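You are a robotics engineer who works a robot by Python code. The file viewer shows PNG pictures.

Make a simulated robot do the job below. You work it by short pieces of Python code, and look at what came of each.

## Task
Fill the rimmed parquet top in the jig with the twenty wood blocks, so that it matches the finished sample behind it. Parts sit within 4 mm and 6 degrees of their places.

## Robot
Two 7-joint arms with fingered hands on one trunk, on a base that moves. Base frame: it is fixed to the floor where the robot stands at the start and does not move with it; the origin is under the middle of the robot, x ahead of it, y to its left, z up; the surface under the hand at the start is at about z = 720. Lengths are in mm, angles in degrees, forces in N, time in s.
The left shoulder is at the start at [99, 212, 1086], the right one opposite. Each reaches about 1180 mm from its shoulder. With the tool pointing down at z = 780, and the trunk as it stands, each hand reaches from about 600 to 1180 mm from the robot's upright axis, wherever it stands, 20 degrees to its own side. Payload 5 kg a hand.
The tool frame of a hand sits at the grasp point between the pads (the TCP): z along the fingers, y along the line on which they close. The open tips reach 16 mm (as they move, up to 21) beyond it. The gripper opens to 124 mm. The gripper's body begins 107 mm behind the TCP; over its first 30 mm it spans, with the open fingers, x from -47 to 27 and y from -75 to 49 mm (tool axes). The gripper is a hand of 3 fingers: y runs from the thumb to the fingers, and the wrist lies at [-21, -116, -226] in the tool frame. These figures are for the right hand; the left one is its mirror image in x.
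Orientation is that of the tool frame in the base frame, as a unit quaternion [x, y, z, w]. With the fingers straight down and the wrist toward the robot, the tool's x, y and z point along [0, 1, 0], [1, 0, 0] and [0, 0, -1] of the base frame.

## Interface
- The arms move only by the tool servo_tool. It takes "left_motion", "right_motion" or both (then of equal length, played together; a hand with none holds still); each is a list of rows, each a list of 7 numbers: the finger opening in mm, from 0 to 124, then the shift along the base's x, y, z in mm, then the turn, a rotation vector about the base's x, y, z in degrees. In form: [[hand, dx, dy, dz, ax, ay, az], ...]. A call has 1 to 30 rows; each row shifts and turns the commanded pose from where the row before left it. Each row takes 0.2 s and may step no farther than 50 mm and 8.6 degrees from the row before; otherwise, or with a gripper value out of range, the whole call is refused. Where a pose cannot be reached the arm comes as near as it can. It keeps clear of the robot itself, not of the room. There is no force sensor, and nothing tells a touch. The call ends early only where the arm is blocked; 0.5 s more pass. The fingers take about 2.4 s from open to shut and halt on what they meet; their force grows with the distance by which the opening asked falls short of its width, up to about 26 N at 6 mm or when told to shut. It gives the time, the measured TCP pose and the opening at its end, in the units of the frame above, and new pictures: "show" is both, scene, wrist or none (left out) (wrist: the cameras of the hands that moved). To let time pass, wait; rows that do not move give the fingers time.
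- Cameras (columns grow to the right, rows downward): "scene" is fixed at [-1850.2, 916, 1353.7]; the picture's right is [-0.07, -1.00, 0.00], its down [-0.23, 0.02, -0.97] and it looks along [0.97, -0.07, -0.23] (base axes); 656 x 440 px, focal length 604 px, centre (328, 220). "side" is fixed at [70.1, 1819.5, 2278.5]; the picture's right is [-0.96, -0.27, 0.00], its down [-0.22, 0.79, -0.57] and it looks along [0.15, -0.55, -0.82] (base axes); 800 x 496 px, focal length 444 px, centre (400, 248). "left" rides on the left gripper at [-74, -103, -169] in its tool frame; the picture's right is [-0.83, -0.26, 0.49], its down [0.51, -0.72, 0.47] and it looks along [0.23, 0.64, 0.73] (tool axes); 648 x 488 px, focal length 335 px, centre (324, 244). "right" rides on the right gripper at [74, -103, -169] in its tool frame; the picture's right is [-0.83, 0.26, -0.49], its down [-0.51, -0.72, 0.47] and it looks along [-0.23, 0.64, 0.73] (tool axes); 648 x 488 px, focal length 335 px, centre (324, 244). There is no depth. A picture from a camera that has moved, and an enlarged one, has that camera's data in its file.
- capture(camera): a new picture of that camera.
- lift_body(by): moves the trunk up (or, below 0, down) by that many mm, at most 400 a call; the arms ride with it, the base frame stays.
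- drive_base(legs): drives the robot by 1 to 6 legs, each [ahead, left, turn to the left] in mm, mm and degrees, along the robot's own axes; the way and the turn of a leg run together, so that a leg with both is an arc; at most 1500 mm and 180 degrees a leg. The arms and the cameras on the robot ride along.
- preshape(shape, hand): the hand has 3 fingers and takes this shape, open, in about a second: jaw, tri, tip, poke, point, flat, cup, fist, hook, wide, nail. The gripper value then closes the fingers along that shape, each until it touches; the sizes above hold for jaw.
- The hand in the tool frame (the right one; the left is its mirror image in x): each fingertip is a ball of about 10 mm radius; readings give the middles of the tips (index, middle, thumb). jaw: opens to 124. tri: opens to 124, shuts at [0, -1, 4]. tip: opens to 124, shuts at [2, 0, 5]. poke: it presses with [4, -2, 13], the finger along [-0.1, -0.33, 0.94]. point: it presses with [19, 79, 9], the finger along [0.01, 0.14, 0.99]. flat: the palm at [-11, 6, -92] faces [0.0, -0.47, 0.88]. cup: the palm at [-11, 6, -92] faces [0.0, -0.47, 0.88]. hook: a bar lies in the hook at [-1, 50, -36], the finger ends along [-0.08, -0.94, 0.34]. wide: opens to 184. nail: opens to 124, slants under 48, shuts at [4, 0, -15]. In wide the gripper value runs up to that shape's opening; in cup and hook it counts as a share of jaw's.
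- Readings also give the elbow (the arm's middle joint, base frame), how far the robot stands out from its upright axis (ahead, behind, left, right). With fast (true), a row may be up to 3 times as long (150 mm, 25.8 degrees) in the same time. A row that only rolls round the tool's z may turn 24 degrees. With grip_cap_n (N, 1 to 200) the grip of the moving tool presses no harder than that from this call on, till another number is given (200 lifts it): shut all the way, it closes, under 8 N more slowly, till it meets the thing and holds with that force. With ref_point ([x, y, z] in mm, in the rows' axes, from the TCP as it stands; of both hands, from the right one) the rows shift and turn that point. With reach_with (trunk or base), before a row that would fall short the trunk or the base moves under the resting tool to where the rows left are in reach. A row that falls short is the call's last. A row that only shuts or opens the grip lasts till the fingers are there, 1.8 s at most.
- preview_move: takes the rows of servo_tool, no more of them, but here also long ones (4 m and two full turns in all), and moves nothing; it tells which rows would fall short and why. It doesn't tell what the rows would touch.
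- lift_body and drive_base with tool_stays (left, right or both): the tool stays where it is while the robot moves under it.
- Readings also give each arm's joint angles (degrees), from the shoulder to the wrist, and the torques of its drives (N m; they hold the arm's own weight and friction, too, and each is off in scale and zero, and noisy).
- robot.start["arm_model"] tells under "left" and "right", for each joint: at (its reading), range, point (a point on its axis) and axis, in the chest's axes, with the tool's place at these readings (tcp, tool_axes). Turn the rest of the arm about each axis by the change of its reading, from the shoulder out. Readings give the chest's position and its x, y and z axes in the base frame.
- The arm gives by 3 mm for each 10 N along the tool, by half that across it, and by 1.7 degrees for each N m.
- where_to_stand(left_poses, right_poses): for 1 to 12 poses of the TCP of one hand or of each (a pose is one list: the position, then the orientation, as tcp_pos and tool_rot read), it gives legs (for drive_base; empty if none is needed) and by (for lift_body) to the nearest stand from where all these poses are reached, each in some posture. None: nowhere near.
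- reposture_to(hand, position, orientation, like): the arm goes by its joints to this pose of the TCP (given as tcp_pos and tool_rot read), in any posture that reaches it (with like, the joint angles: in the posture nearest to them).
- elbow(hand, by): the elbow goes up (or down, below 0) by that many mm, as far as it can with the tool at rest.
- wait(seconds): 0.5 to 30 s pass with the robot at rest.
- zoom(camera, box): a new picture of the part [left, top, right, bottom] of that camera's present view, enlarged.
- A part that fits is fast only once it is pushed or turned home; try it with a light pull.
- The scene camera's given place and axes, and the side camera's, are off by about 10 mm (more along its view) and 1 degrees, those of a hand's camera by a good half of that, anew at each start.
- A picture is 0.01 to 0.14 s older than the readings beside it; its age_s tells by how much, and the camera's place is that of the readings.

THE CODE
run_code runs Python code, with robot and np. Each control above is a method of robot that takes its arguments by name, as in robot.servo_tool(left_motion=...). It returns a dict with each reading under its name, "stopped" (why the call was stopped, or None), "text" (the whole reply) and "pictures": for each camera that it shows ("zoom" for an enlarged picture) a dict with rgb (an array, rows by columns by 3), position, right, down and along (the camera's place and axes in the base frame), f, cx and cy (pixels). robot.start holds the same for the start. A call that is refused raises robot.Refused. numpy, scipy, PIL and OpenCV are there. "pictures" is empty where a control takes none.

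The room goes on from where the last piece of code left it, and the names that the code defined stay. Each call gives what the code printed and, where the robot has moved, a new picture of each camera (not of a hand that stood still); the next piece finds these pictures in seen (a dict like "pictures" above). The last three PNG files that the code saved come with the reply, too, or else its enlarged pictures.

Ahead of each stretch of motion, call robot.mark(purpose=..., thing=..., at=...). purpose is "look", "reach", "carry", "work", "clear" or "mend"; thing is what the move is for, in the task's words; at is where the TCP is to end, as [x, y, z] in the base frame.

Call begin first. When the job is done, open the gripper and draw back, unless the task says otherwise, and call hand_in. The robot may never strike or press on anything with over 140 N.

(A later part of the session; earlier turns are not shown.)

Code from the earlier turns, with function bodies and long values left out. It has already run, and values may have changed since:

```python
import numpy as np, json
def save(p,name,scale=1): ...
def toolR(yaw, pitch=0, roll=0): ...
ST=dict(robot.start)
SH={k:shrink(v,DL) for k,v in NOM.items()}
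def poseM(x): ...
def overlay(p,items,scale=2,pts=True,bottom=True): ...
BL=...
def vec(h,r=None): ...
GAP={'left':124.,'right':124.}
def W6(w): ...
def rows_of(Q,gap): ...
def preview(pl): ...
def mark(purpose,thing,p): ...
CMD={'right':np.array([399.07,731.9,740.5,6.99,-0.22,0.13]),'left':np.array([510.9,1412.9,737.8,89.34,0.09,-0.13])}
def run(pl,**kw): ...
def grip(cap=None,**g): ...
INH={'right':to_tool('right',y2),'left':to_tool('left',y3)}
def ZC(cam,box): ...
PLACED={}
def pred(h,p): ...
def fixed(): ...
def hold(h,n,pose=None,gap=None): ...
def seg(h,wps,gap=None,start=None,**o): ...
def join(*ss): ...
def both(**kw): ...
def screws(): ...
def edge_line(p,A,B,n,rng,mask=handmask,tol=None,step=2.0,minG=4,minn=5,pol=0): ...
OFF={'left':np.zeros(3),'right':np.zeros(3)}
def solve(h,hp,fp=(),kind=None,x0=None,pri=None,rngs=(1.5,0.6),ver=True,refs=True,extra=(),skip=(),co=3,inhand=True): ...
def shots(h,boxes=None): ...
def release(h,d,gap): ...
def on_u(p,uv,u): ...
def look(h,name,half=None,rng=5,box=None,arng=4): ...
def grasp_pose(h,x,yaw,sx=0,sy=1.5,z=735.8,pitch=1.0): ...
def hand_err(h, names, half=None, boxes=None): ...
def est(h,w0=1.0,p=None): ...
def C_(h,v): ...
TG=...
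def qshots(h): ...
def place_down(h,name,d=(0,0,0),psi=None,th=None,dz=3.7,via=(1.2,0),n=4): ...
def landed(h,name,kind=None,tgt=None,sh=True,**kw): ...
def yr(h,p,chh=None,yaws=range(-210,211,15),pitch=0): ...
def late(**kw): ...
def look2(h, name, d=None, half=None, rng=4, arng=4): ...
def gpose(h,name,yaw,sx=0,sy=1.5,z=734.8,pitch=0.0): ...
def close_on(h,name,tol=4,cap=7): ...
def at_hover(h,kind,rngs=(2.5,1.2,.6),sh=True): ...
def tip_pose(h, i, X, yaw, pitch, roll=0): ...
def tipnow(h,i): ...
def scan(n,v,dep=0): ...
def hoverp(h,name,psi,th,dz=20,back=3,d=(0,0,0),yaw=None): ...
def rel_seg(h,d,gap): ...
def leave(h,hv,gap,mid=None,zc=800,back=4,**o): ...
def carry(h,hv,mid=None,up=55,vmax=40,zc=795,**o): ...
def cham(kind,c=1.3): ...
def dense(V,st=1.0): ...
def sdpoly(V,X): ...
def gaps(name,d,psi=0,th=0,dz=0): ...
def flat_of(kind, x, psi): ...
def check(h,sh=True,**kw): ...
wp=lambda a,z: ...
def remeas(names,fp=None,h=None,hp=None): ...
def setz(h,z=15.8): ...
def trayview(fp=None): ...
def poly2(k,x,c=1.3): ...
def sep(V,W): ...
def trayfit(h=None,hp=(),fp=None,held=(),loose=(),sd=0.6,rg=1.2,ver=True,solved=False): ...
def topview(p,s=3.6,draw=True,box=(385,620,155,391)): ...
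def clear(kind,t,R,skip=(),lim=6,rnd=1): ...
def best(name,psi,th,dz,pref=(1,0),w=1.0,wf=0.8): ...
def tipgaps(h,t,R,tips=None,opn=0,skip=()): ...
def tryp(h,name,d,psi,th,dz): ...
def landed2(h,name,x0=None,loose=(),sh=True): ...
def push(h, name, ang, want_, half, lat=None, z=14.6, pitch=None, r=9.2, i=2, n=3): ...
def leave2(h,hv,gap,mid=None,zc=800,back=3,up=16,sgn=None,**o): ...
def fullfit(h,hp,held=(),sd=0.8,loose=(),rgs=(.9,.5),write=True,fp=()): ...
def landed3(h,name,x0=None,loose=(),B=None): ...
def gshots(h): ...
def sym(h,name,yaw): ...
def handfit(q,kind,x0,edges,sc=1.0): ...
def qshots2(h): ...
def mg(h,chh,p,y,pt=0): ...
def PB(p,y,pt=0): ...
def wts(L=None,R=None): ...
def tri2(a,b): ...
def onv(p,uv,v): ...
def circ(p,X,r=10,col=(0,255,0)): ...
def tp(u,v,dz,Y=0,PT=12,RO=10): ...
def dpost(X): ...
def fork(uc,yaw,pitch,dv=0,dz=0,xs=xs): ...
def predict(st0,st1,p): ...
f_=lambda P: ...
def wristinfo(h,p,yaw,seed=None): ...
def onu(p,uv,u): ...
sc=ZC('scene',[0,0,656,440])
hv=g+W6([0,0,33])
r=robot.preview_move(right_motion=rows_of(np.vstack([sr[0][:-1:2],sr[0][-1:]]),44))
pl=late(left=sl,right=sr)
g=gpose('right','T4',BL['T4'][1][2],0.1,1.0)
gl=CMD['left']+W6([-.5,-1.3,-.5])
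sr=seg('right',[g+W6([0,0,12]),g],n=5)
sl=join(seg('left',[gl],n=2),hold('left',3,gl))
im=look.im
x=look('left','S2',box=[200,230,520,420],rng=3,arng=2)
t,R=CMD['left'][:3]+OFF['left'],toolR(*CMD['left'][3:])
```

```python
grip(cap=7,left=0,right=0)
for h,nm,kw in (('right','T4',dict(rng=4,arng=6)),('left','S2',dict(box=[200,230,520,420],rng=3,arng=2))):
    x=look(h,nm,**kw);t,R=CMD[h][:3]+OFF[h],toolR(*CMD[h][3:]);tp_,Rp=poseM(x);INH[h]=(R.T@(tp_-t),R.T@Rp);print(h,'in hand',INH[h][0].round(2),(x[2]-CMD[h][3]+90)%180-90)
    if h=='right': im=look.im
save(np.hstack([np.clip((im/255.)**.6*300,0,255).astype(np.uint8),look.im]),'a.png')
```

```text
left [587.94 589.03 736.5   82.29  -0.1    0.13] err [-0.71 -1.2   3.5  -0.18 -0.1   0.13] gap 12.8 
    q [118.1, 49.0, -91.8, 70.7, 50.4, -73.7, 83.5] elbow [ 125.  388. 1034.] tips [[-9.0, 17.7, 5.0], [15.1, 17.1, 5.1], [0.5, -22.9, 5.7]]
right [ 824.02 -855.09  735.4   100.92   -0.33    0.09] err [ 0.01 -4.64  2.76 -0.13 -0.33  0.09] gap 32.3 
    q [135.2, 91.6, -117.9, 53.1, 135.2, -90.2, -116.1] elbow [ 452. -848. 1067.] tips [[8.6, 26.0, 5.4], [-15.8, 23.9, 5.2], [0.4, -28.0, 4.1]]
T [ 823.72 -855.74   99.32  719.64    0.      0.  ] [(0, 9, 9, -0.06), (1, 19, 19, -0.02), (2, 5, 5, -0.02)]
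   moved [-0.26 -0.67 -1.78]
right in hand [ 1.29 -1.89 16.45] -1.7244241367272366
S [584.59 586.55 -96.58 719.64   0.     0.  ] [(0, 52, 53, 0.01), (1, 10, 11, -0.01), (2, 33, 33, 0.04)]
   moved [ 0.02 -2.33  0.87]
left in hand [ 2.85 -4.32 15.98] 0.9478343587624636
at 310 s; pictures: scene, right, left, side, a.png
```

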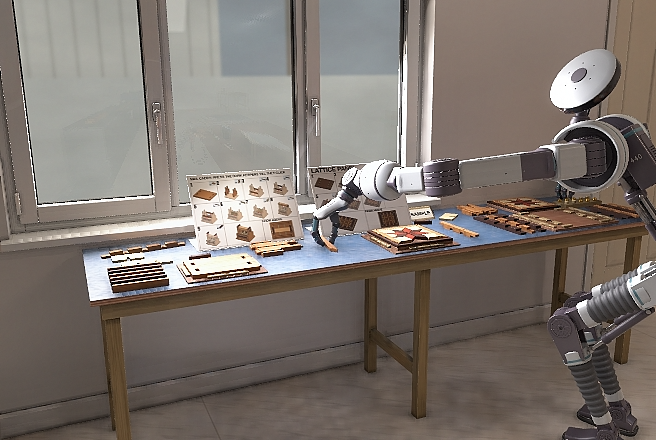

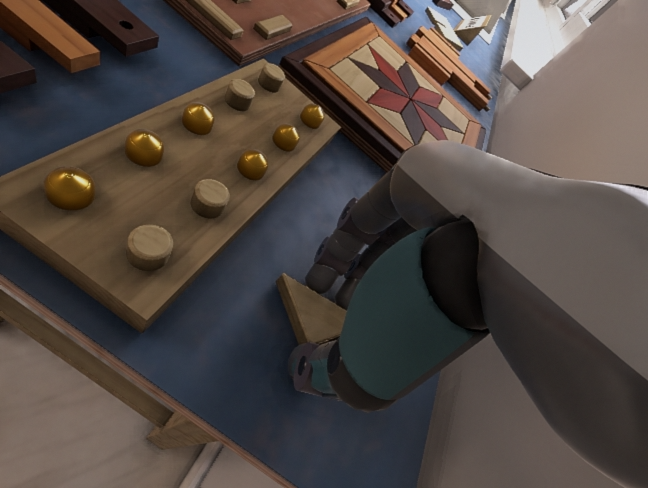

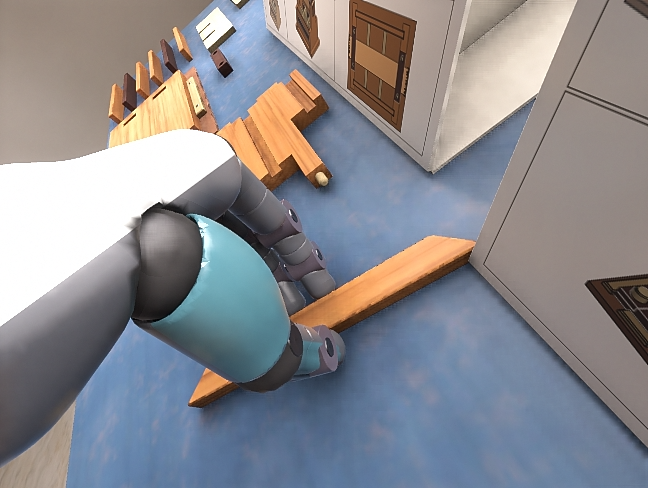

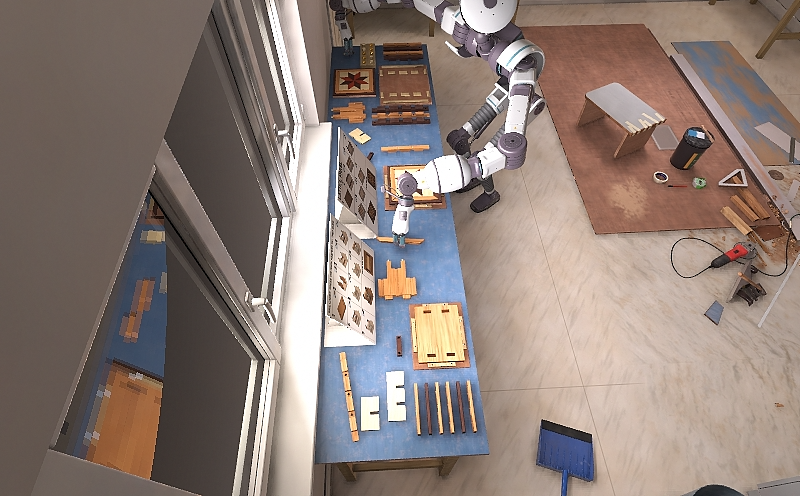

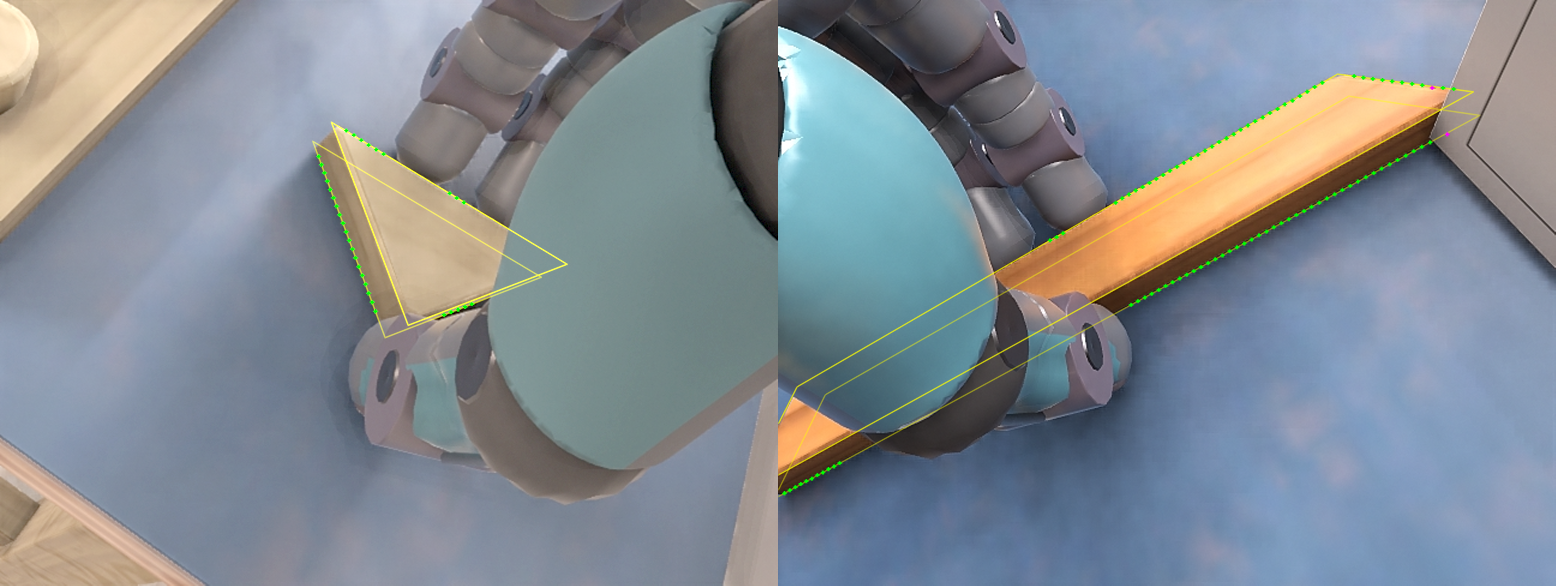

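```python
print(CMD,OFF,GAP);print({h:(INH[h][0].round(2)) for h in INH})
for h in ('left','right'): print(h,vec(h).round(1))
for n,(k,x) in PLACED.items(): print(n,k,x[:3].round(1),TG[n][1][:3].round(1))
print({k:(v[0],v[1][:3].round(1)) for k,v in SH.items()} if False else {k:v.round(1).tolist() for k,v in SH.items()})
ims=[robot.capture(camera=c)['pictures'][c]['rgb'] for c in ('left','right')]
save(np.hstack(ims),'a.png')
save(robot.capture(camera='side')['pictures']['side']['rgb'],'b.png',1.5)
save(topview(fixed()[0]),'c.png')
```

```text
{'right': array([ 824.01, -850.45,  732.64,  101.04,    0.  ,    0.  ]), 'left': array([588.65, 590.23, 733.  ,  82.47,   0.  ,   0.  ])} {'left': array([-0.68,  0.22,  2.61]), 'right': array([ 0.61, -3.19,  3.45])} {'left': 0, 'right': 0}
{'right': array([ 1.29, -1.89, 16.45]), 'left': array([ 2.85, -4.32, 15.98])}
left [587.9 589.  736.5  82.3  -0.1   0.1]
right [ 824.  -855.1  735.4  100.9   -0.3    0.1]
Q45 Q [564.5 334.3   0.1] [563.1 333.4   0.1]
T0 T [572.  275.5  -0.1] [570.5 273.1   0.1]
R0 R [546.5 291.9  22.9] [545.5 290.7  22.6]
Q315 Q [565.2 212.7  -0.2] [563.3 212.7   0.1]
T90 T [502.8 342.3  90.2] [502.7 340.7  90.1]
left strip S [503.2 370.1  90.1] [502.7 369.4  90.1]
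back strip S [600.3 273.    0.1] [599.2 273.1   0.1]
right strip S [502.8 176.3 270.1] [503.  176.7 270.1]
R1 R [522.5 317.5  68.5] [520.5 315.7  67.6]
R7 R [547.  255.5 -21.4] [545.5 255.4 337.6]
T270 T [506.6 204.7 270.2] [502.9 205.3 270.1]
R6 R [522.8 230.  -67.2] [520.6 230.4 292.6]
R5 R [488.  227.6 247.5] [485.2 230.3 247.6]
Q225 Q [443.4 212.1  -1. ] [442.6 212.6   0.1]
R4 R [462.6 256.1 201.9] [460.2 255.3 202.6]
R2 R [488.  315.7 112.9] [485.1 315.7 112.6]
Q135 Q [443.9 334.6   0.3] [442.4 333.3   0.1]
R3 R [462.3 292.6 157.8] [460.1 290.6 157.6]
{'Q': [[24.6, -24.6], [24.6, 24.6], [-24.6, 24.6], [-24.6, -24.6]], 'R': [[45.2, 0.0], [-0.0, 18.7], [-45.2, -0.0], [0.0, -18.7]], 'T': [[17.3, -34.4], [17.3, 34.4], [-17.1, -0.0]], 'S': [[10.6, -106.4], [10.6, 106.4], [-10.6, 85.2], [-10.6, -85.2]]}
at 310 s; pictures: a.png, b.png, c.png
```

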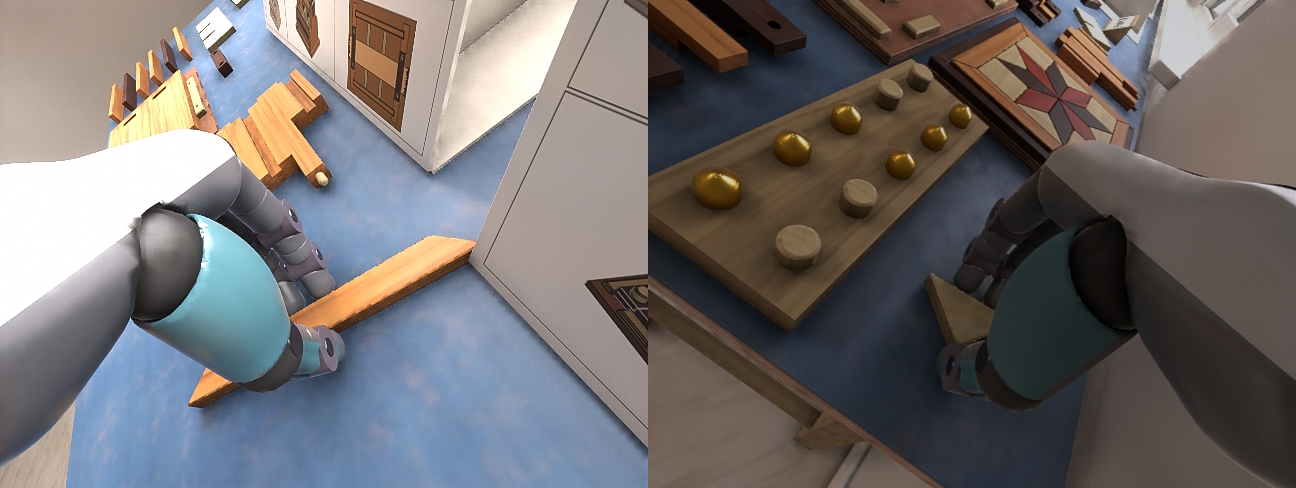

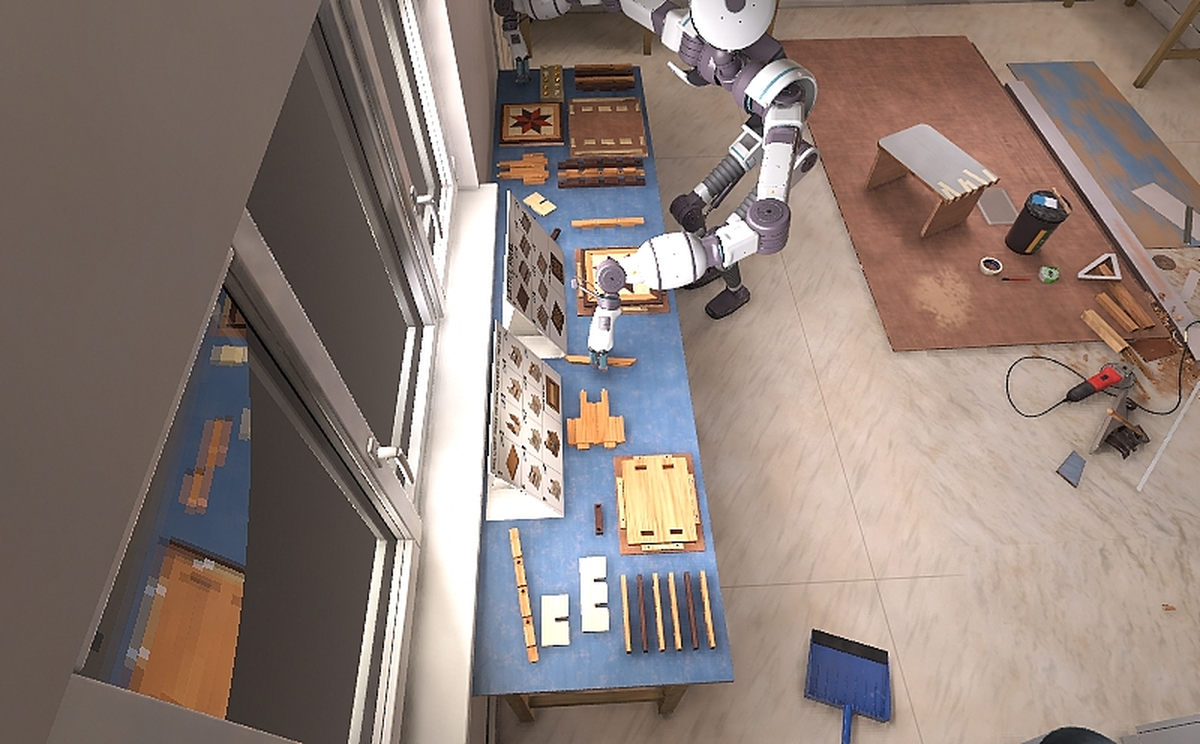

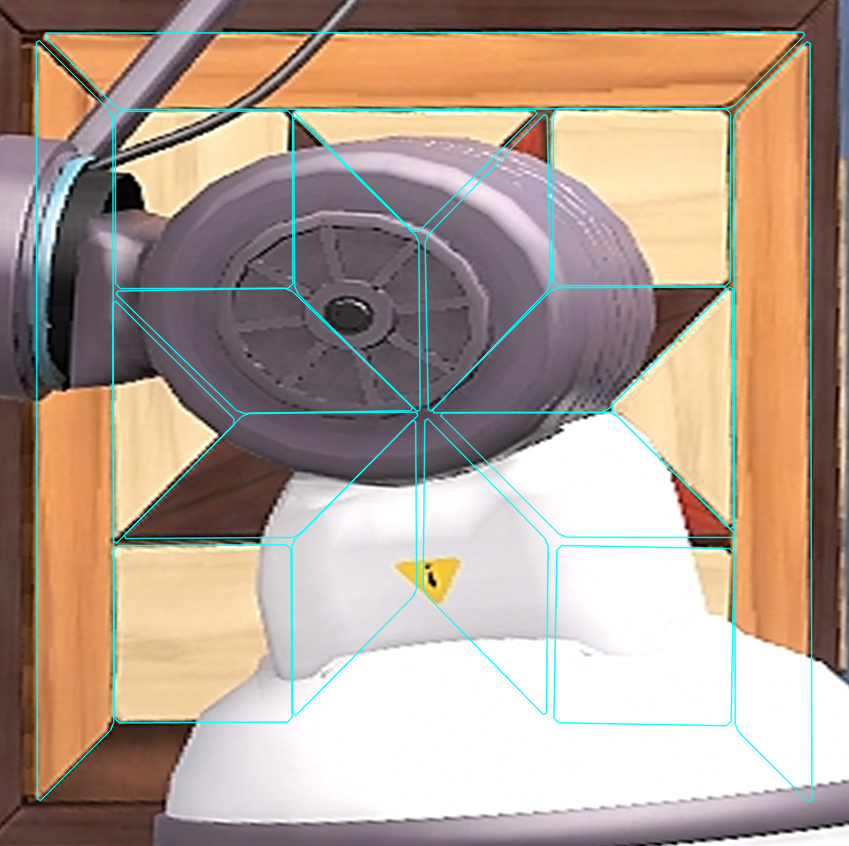

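```python
print(ST['left_fingertips'],ST['right_fingertips'])
INH['left']=(np.array([2.85,-3.2,15.9]),INH['left'][1]);setz('right',15.9)
sym('left','front strip',0)
for th,dz in ((5,7),(5,8),(0,8),(8,6),(10,6),(0,10)):
    for d in ((0,0,0),):
        tryp('left','front strip',d,180,th,dz)
print(hoverp('left','front strip',180,5,20,0,yaw=0))
sym('right','T180',180);print(hoverp('right','T180',180,0,22,0,yaw=180))
```

```text
[[-9.0, 17.7, 5.0], [15.1, 17.1, 5.1], [0.5, -22.9, 5.7]] [[8.6, 26.0, 5.4], [-15.8, 23.9, 5.2], [0.4, -28.0, 4.1]]
yaw miss 0.9
(0, 0, 0) 5 7 tilt {'left strip': 1.4, 'right strip': 0.7, 'Q225': 0.8, 'R4': 3.8, 'Q135': 1.9, 'R3': 3.5, 'rimF': 0.7, 'rimL': 2.1, 'rimR': 2.1} flat {'left strip': 1.6, 'right strip': 0.9, 'Q225': 1.2, 'R4': 4.1, 'Q135': 2.2, 'R3': 3.8, 'rimF': 0.6, 'rimL': 2.1, 'rimR': 2.1} 
      tips {'index': (1.5, 'R4'), 'middle': (3.6, 'R3'), 'thumb': (0.6, 'rim')} 
      open {'index': (-1.8, 'R4'), 'middle': (0.3, 'R3'), 'thumb': (3.3, 'rim')}
(0, 0, 0) 5 8 tilt {'left strip': 1.5, 'right strip': 0.8, 'Q225': 0.9, 'R4': 3.9, 'Q135': 1.9, 'R3': 3.6} flat {'left strip': 1.6, 'right strip': 0.9, 'Q225': 1.2, 'R4': 4.1, 'Q135': 2.2, 'R3': 3.8, 'rimF': 0.6, 'rimL': 2.1, 'rimR': 2.1} 
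      tips {'index': (2.0, 'R4'), 'middle': (4.0, 'R3'), 'thumb': (1.6, 'rim')} 
      open {'index': (-1.1, 'R4'), 'middle': (0.8, 'R3'), 'thumb': (4.3, 'rim')}
(0, 0, 0) 0 8 tilt {'left strip': 1.6, 'right strip': 0.9, 'Q225': 1.2, 'R4': 4.1, 'Q135': 2.2, 'R3': 3.8, 'rimF': 0.6, 'rimL': 2.1, 'rimR': 2.1} flat {'left strip': 1.6, 'right strip': 0.9, 'Q225': 1.2, 'R4': 4.1, 'Q135': 2.2, 'R3': 3.8, 'rimF': 0.6, 'rimL': 2.1, 'rimR': 2.1} 
      tips {'index': (3.0, 'R4'), 'middle': (5.0, 'R3'), 'thumb': (0.6, 'rim')} 
      open {'index': (0.2, 'R4'), 'middle': (2.1, 'R3'), 'thumb': (1.4, 'rim')}
(0, 0, 0) 8 6 tilt {'left strip': 1.2, 'right strip': 0.5, 'Q225': 0.5, 'R4': 3.5, 'Q135': 1.5, 'R3': 3.3, 'rimF': 0.8, 'rimL': 2.1, 'rimR': 2.1} flat {'left strip': 1.6, 'right strip': 0.9, 'Q225': 1.2, 'R4': 4.1, 'Q135': 2.2, 'R3': 3.8, 'rimF': 0.6, 'rimL': 2.1, 'rimR': 2.1} 
      tips {'index': (0.5, 'R4'), 'middle': (2.7, 'R3'), 'thumb': (1.4, 'rim')} 
      open {'index': (-3.0, 'R4'), 'middle': (-0.8, 'R3'), 'thumb': (4.1, 'rim')}
(0, 0, 0) 10 6 tilt {'left strip': 1.1, 'right strip': 0.4, 'Q225': 0.3, 'R4': 3.3, 'Q135': 1.3, 'R3': 3.2, 'rimF': 5.0, 'rimR': 5.3} flat {'left strip': 1.6, 'right strip': 0.9, 'Q225': 1.2, 'R4': 4.1, 'Q135': 2.2, 'R3': 3.8, 'rimF': 0.6, 'rimL': 2.1, 'rimR': 2.1} 
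      tips {'index': (0.2, 'R4'), 'middle': (2.4, 'R3'), 'thumb': (2.7, 'rim')} 
      open {'index': (-3.4, 'R4'), 'middle': (-1.1, 'R3'), 'thumb': (5.1, 'rim')}
(0, 0, 0) 0 10 tilt {'left strip': 1.6, 'right strip': 0.9, 'Q225': 1.2, 'R4': 4.1, 'Q135': 2.2, 'R3': 3.8} flat {'left strip': 1.6, 'right strip': 0.9, 'Q225': 1.2, 'R4': 4.1, 'Q135': 2.2, 'R3': 3.8, 'rimF': 0.6, 'rimL': 2.1, 'rimR': 2.1} 
      tips {'index': (4.2, 'R4'), 'middle': (6.0, 'R3'), 'thumb': (0.6, 'rim')} 
      open {'index': (1.7, 'R4'), 'middle': (3.3, 'R3'), 'thumb': (3.4, 'rim')}
[411.73 269.76 771.32  -0.87  -5.    -0.08]
yaw miss 1.8
[432.62 277.33 771.88 181.8    0.     0.  ]
at 310 s; pictures: none, as the robot has not moved
```

```python
hv=hoverp('left','front strip',180,5,20,0,d=(-1.5,0,0),yaw=0);hv[:3]+=OFF['left']-np.array([-1,0.4,1]);print(hv.round(1))
c=CMD['left']
s1=seg('left',[c+W6([-9,3,13])],n=2)
L=join(s1,seg('left',[[560,585,785,79,0,0],[470,420,798,35,-2,0],[418,310,795,5,-4,0],hv],start=s1[0][-1],vmax=36,amax=6.5))
c=CMD['right']
s2=seg('right',[c+W6([0,0,12])],n=2)
R=join(s2,seg('right',[[826,-842,792,103],[820,-700,806,118],[800,-480,805,135],[735,-170,806,160],[690,-78,805,166]],start=s2[0][-1],vmax=46))
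print(len(L[1]),len(R[1]))
print(L[0].round(0));print(R[0].round(0))
pl=both(left=L,right=R);preview(pl)
```

```text
[410.5 269.6 772.9  -0.9  -5.   -0.1]
18 22
[[589. 590. 733.  82.   0.   0.]
 [584. 592. 740.  82.   0.   0.]
 [580. 593. 746.  82.   0.   0.]
 [574. 590. 756.  81.  -0.   0.]
 [562. 578. 771.  78.  -0.   0.]
 [546. 556. 782.  71.  -0.   0.]
 [532. 533. 788.  65.  -1.   0.]
 [519. 510. 791.  59.  -1.   0.]
 [507. 487. 793.  53.  -1.   0.]
 [494. 464. 794.  47.  -1.   0.]
 [482. 441. 795.  41.  -2.   0.]
 [470. 418. 796.  34.  -2.   0.]
 [459. 395. 797.  28.  -2.   0.]
 [448. 373. 797.  22.  -3.   0.]
 [437. 350. 796.  16.  -3.  -0.]
 [427. 325. 793.  10.  -4.  -0.]
 [417. 297. 785.   4.  -4.  -0.]
 [412. 278. 778.   0.  -5.  -0.]
 [411. 270. 773.  -1.  -5.  -0.]]
[[ 824. -850.  733.  101.    0.    0.]
 [ 824. -850.  739.  101.    0.    0.]
 [ 824. -850.  745.  101.    0.    0.]
 [ 825. -846.  760.  102.    0.    0.]
 [ 825. -826.  783.  104.    0.    0.]
 [ 823. -783.  798.  109.    0.    0.]
 [ 821. -738.  802.  114.    0.    0.]
 [ 818. -693.  804.  118.    0.    0.]
 [ 815. -647.  805.  122.    0.    0.]
 [ 811. -602.  806.  126.    0.    0.]
 [ 807. -557.  805.  129.    0.    0.]
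 [ 801. -512.  805.  133.    0.    0.]
 [ 794. -467.  805.  136.    0.    0.]
 [ 786. -422.  805.  140.    0.    0.]
 [ 778. -377.  805.  143.    0.    0.]
 [ 769. -333.  805.  147.    0.    0.]
 [ 760. -289.  806.  150.    0.    0.]
 [ 749. -244.  806.  154.    0.    0.]
 [ 737. -201.  806.  157.    0.    0.]
 [ 723. -157.  806.  161.    0.    0.]
 [ 707. -115.  805.  164.    0.    0.]
 [ 696.  -90.  805.  165.    0.    0.]
 [ 690.  -78.  805.  166.    0.    0.]]
22 rows: every row is in reach
left fingertips at the last pose, as now bent (base frame): [[319.0, 384.0, 767.0], [311.0, 407.0, 766.0], [278.0, 380.0, 771.0]]
right fingertips at the last pose, as now bent (base frame): [[654.0, 136.0, 801.0], [654.0, 161.0, 801.0], [707.0, 150.0, 802.0]]
at 310 s; pictures: scene, side
```

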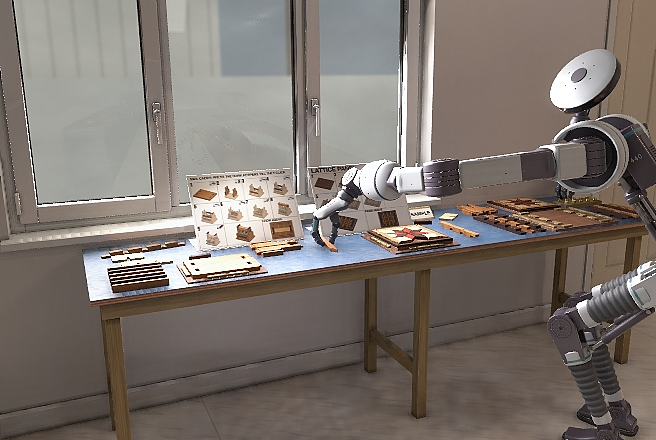

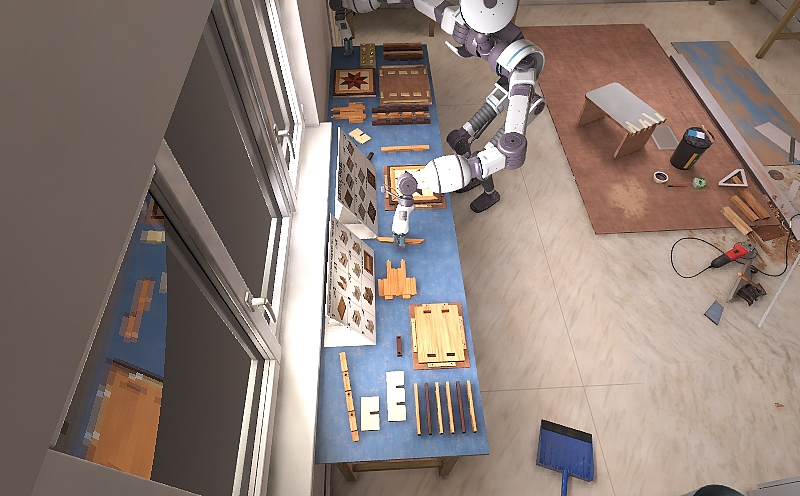

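```python
mark('carry','wood blocks: the last border strip (left hand) and the last triangle (right hand)',hv)
r=run(dict(left=s1,right=s2))
ims=[]
for h,k in (('left','S'),('right','T')):
    est(h);p=ZC(h,[0,0,648,488]);x=pred(h,p);print(h,x.round(1));ims.append(overlay(p,[(k,x,(255,255,0))],1.0))
save(np.hstack(ims),'a.png')
```

```text
left [577.97 595.4  746.5   82.17   0.15   0.33] err [-1.69  2.17  0.5  -0.3   0.15  0.33] gap 13.7 
    q [119.7, 50.3, -93.2, 72.1, 51.1, -73.9, 83.5] elbow [ 114.  392. 1042.] tips [[-7.7, 16.8, 5.0], [16.6, 15.6, 5.0], [-0.4, -20.8, 4.0]]
right [ 822.55 -852.59  745.3   100.81    0.03    0.11] err [-1.46 -2.13  0.66 -0.24  0.03  0.11] gap 29.6 
    q [135.8, 92.2, -116.4, 53.8, 134.0, -91.3, -114.9] elbow [ 449. -849. 1072.] tips [[9.4, 24.0, 5.0], [-16.2, 21.2, 5.0], [0.2, -26.2, 2.7]]
left [573.6 591.4 -96.8 728.5  -0.2  -0. ]
right [ 823.2 -855.1   99.1  728.8    0.2    0.2]
at 311 s; pictures: scene, right, left, side, a.png
```

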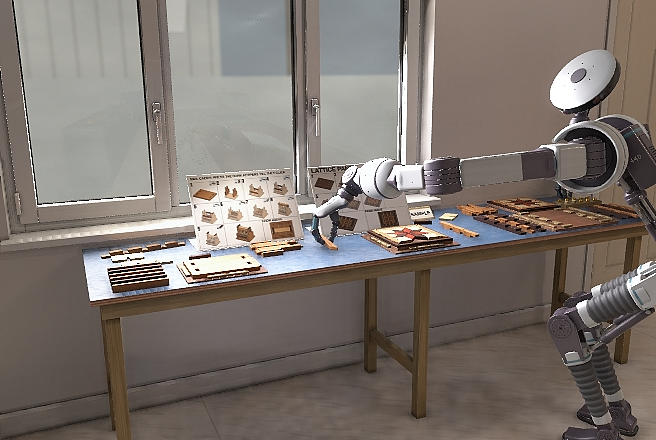

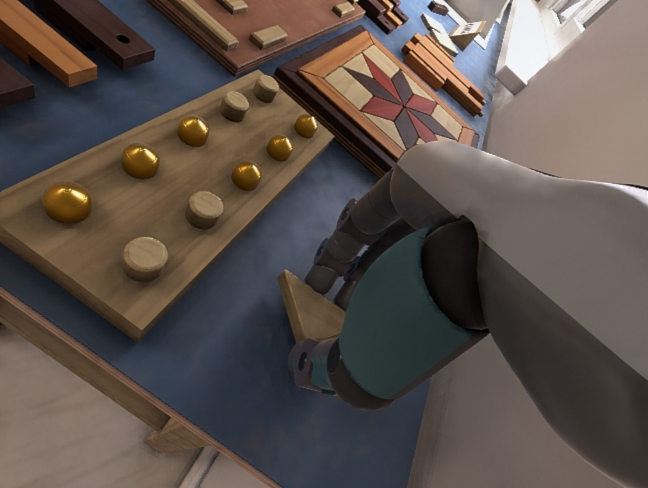

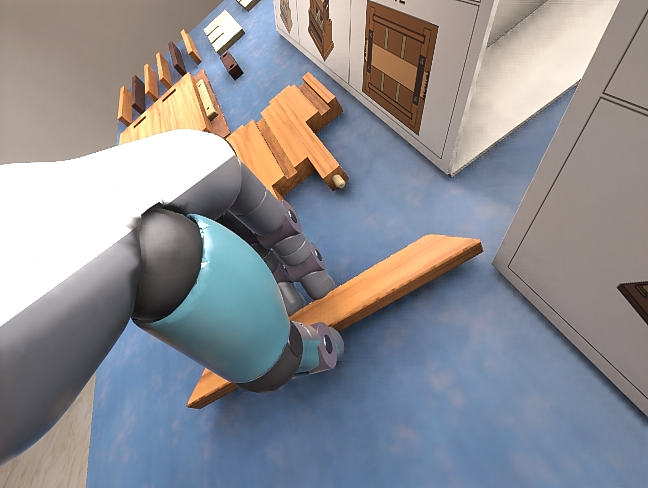

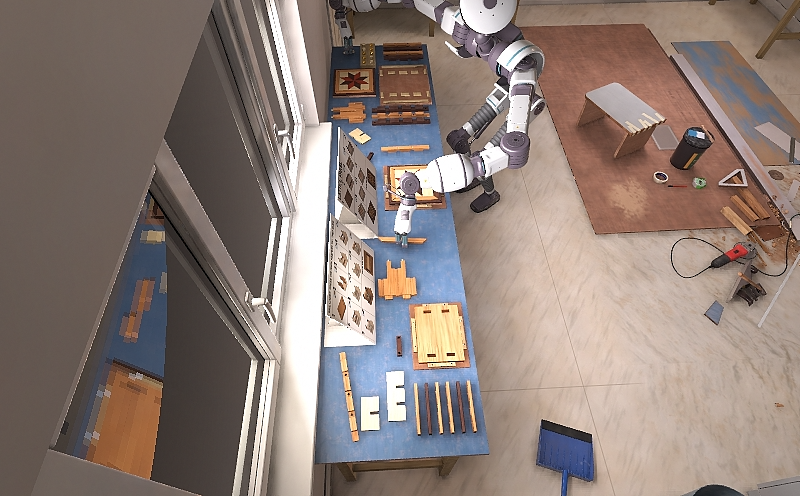

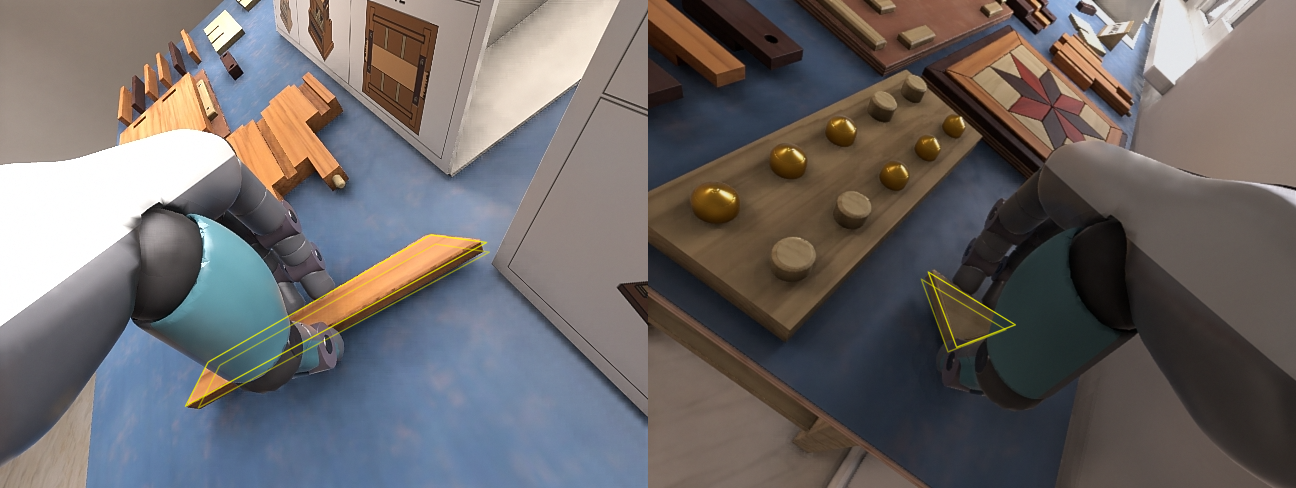

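```python
a=ZC('left',[250,220,500,408]);b=ZC('right',[240,240,440,390])
x=pred('left',a);x2=pred('right',b)
save(np.hstack([overlay(a,[('S',x,(255,255,0))],1.2,pts=False),overlay(b,[('T',x2,(255,255,0))],1.2,pts=False)]),'a.png')
```

```text
at 311 s; pictures: a.png
```

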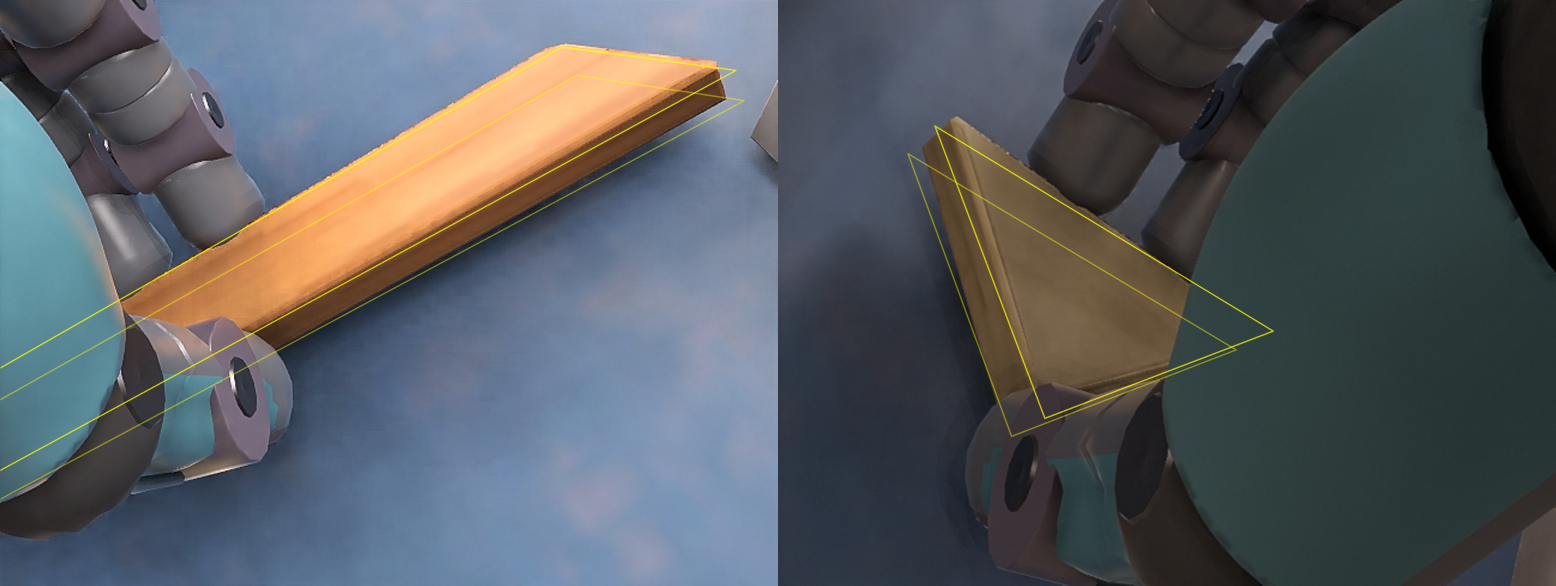

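```python
L=seg('left',[[560,585,785,79,0,0],[470,420,798,35,-2,0],[418,310,795,5,-4,0],hv],vmax=36,amax=6.5)
R=seg('right',[[826,-842,792,103],[820,-700,806,118],[800,-480,805,135],[735,-170,806,160],[690,-78,805,166]],vmax=46)
assert abs(hv[3])<5
mark('carry','wood blocks: the last border strip (left hand) and the last triangle (right hand)',hv)
r=run(both(left=L,right=R))
OFF['left']=np.array([-1,.4,1.]);INH['left']=(np.array([2.85,-2.2,15.6]),INH['left'][1])
x=at_hover('left','S')
```

```text
left [408.95 269.95 771.8   -0.77  -5.15   0.08] err [-1.6   0.37 -1.13  0.1  -0.16  0.16] gap 14.5 
    q [119.9, 77.7, -93.5, 124.8, 71.6, -52.8, 22.1] elbow [-113.  394. 1067.] tips [[-8.5, 16.0, 5.2], [16.6, 15.6, 5.0], [-0.4, -20.8, 4.0]]
right [690.93 -80.55 805.7  165.93  -0.16   0.17] err [ 0.93 -2.55  0.7  -0.07 -0.16  0.17] gap 0.0 
    q [135.6, 39.8, -110.4, 89.5, 135.3, -78.4, -97.8] elbow [ 676. -498. 1135.] tips [[9.0, 5.8, 5.1], [-14.9, 4.9, 3.8], [-0.2, -7.1, 2.7]]
piece [ 408.09  272.6  -179.62  756.41   -0.27   -5.75] sd [0.12 0.15 0.07 0.11 0.07 0.53]
   2.it 3.ot right strip.0 1.ot 2.it:-0.4/-0.6 2.it 3.ot right strip.0 Q225.0 Q225.1 left.0 left.1 left.2 left.0 left.3 left.0 left.1:0.1/0.3 left.2 side.0:0.0/0.9 side.2:-0.1/0.5 side.3:0.1/0.2 scene.0:0.3/-0.0 scene.1:-0.0/-0.3 scene.2:-0.3/0.0 scene.3:-0.0/0.7 screw:0.1 screw:0.1
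   tcp-cmd [ 1.19 -0.45 -1.7  -0.35 -0.26  0.1 ]
   in hand [ 3.4  -3.55 15.15]
at 315 s; pictures: scene, right, left, side, a.png
```

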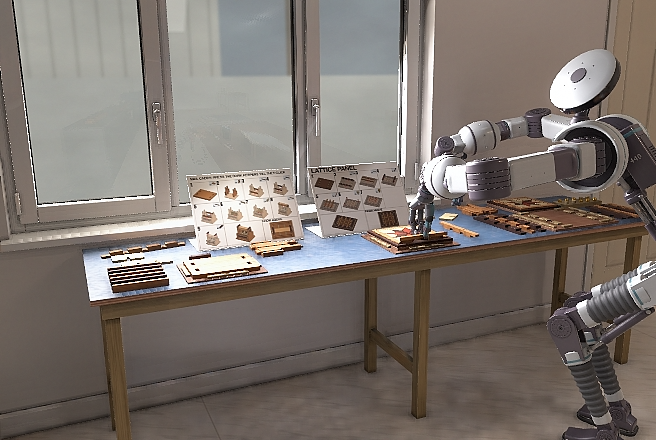

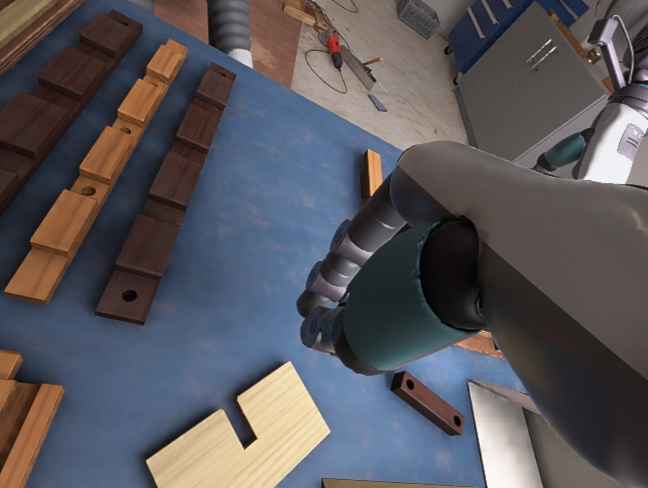

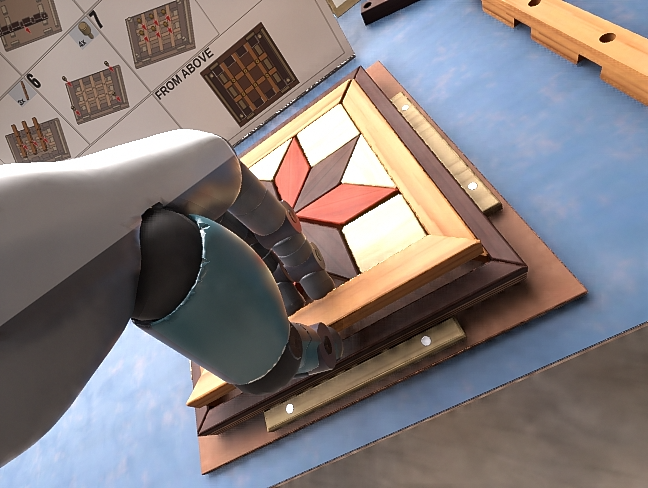

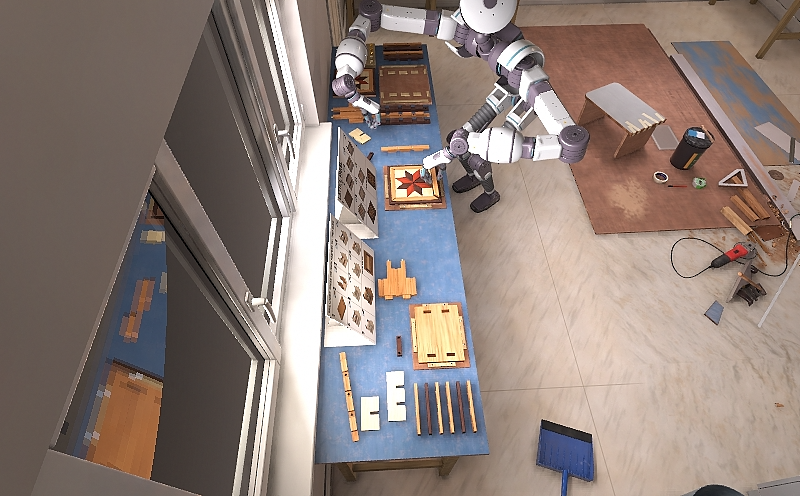

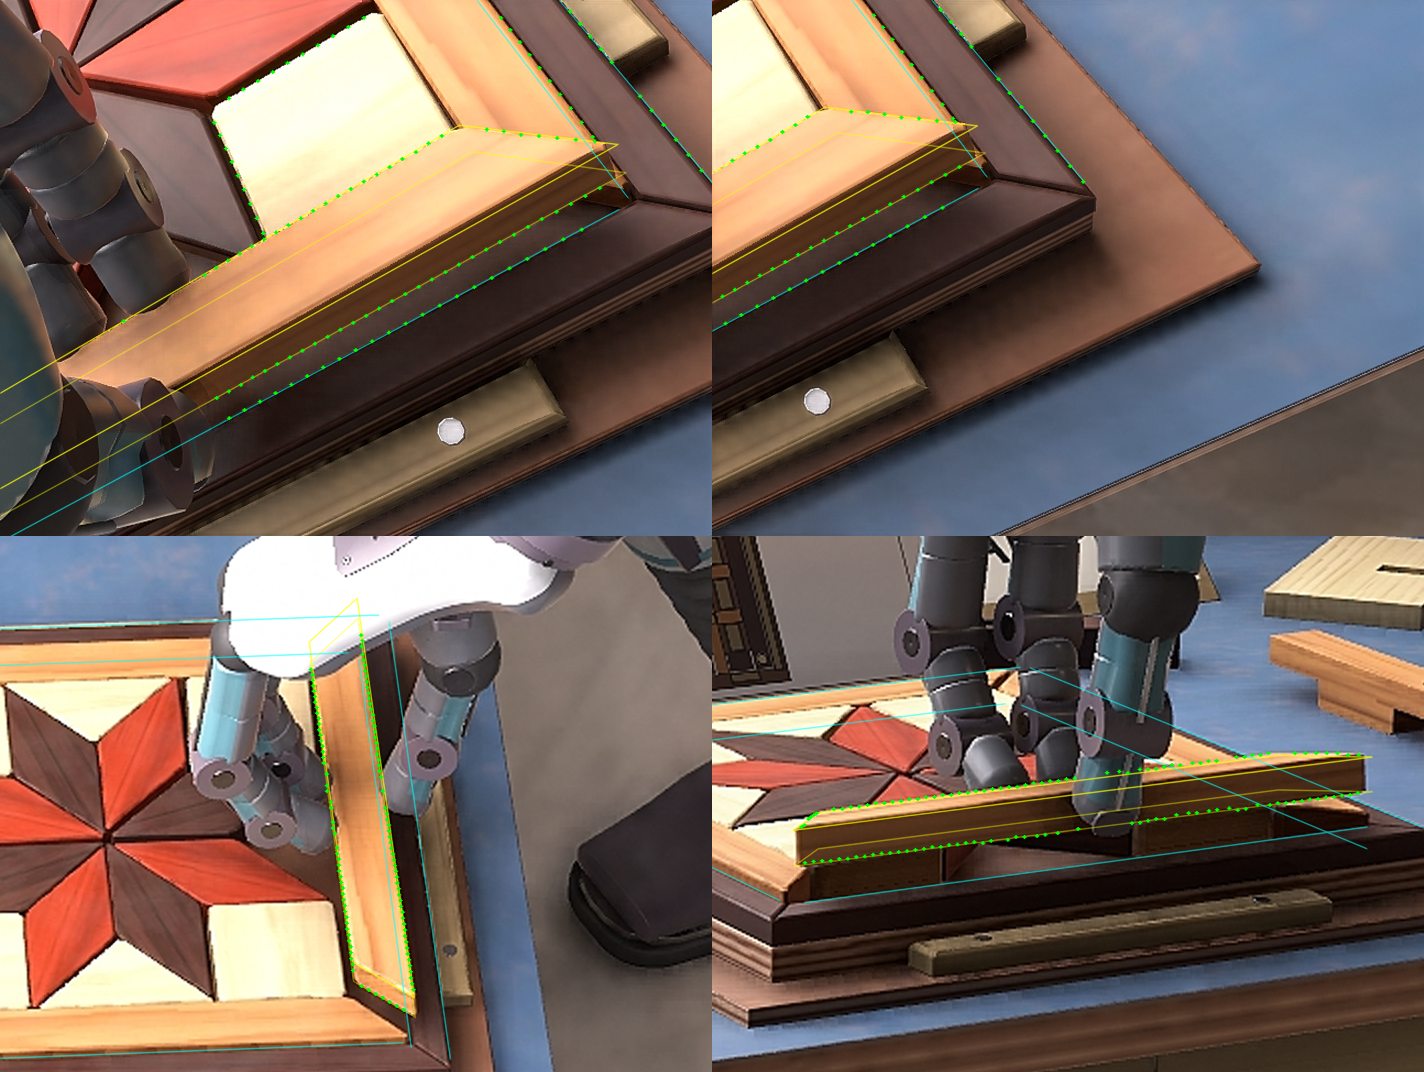

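```python
a=ZC('side',[322,30,452,111]);b=ZC('side',[322,90,452,171]);c=ZC('scene',[470,170,630,277])
save(np.vstack([a['rgb'],b['rgb']]),'a.png',1.3);save(c,'b.png',1.8)
```

```text
at 315 s; pictures: a.png, b.png
```

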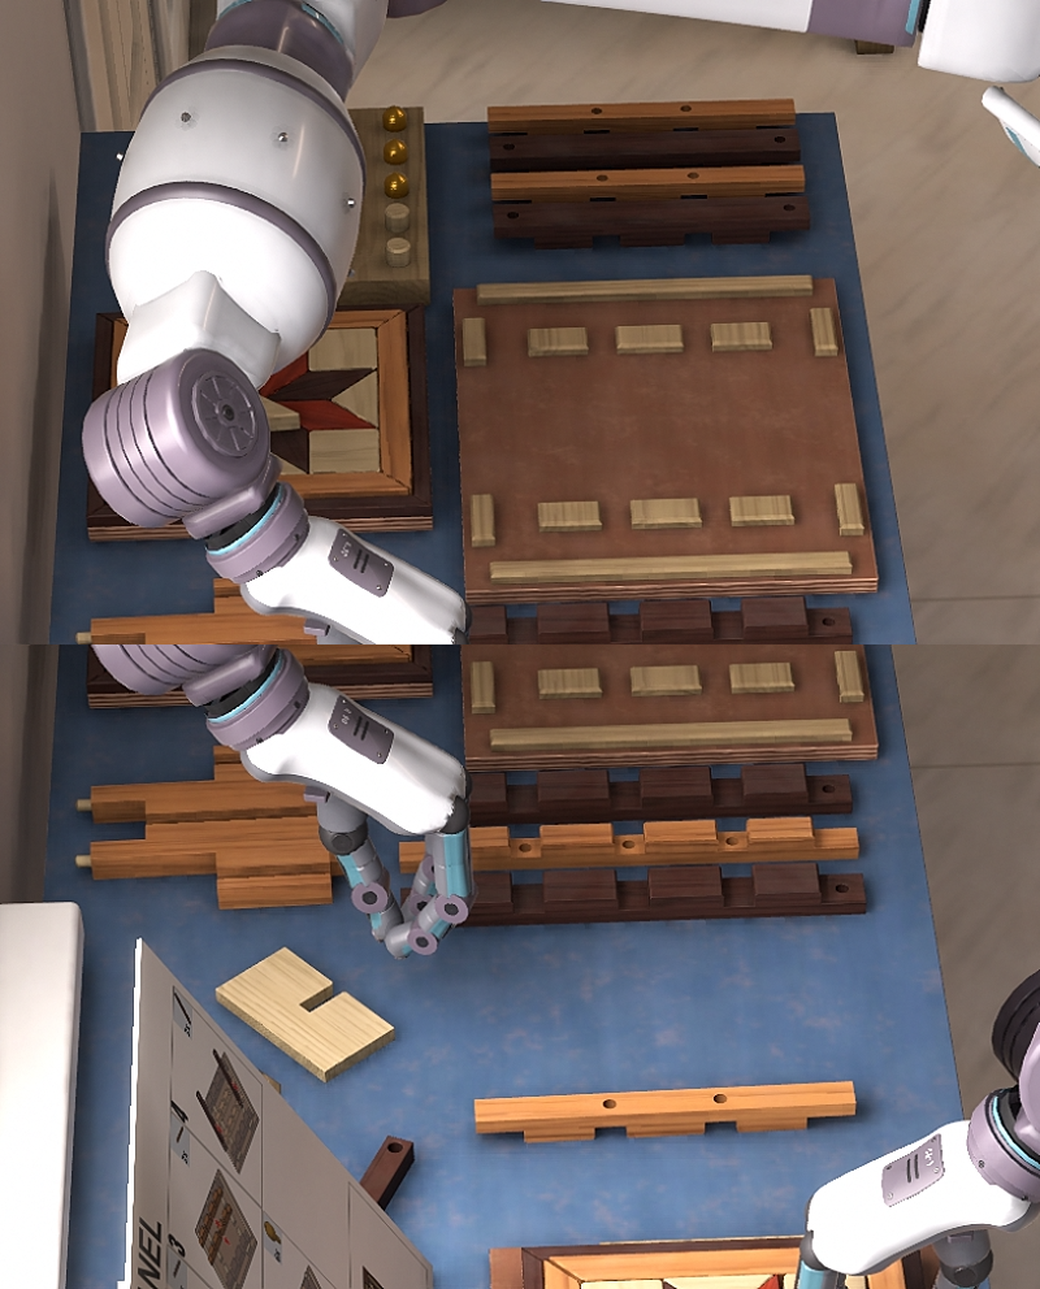

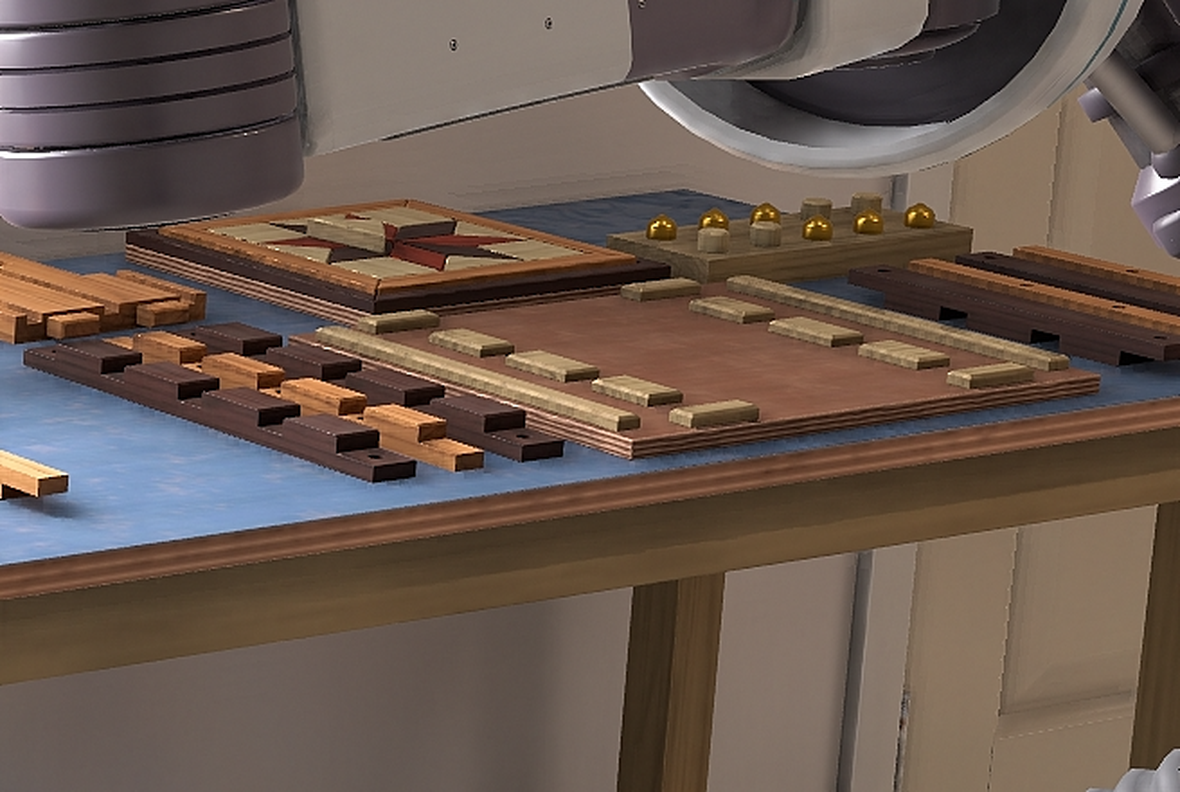

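```python
c=ZC('scene',[490,190,556,234]);a=ZC('side',[326,60,386,100])
save(c,'a.png',2.0);save(a,'b.png',1.3)
for uv in ([ 325,215],[385,235]):
    pass
print(c['rgb'].shape)
```

```text
(440, 656, 3)
at 315 s; pictures: a.png, b.png
```

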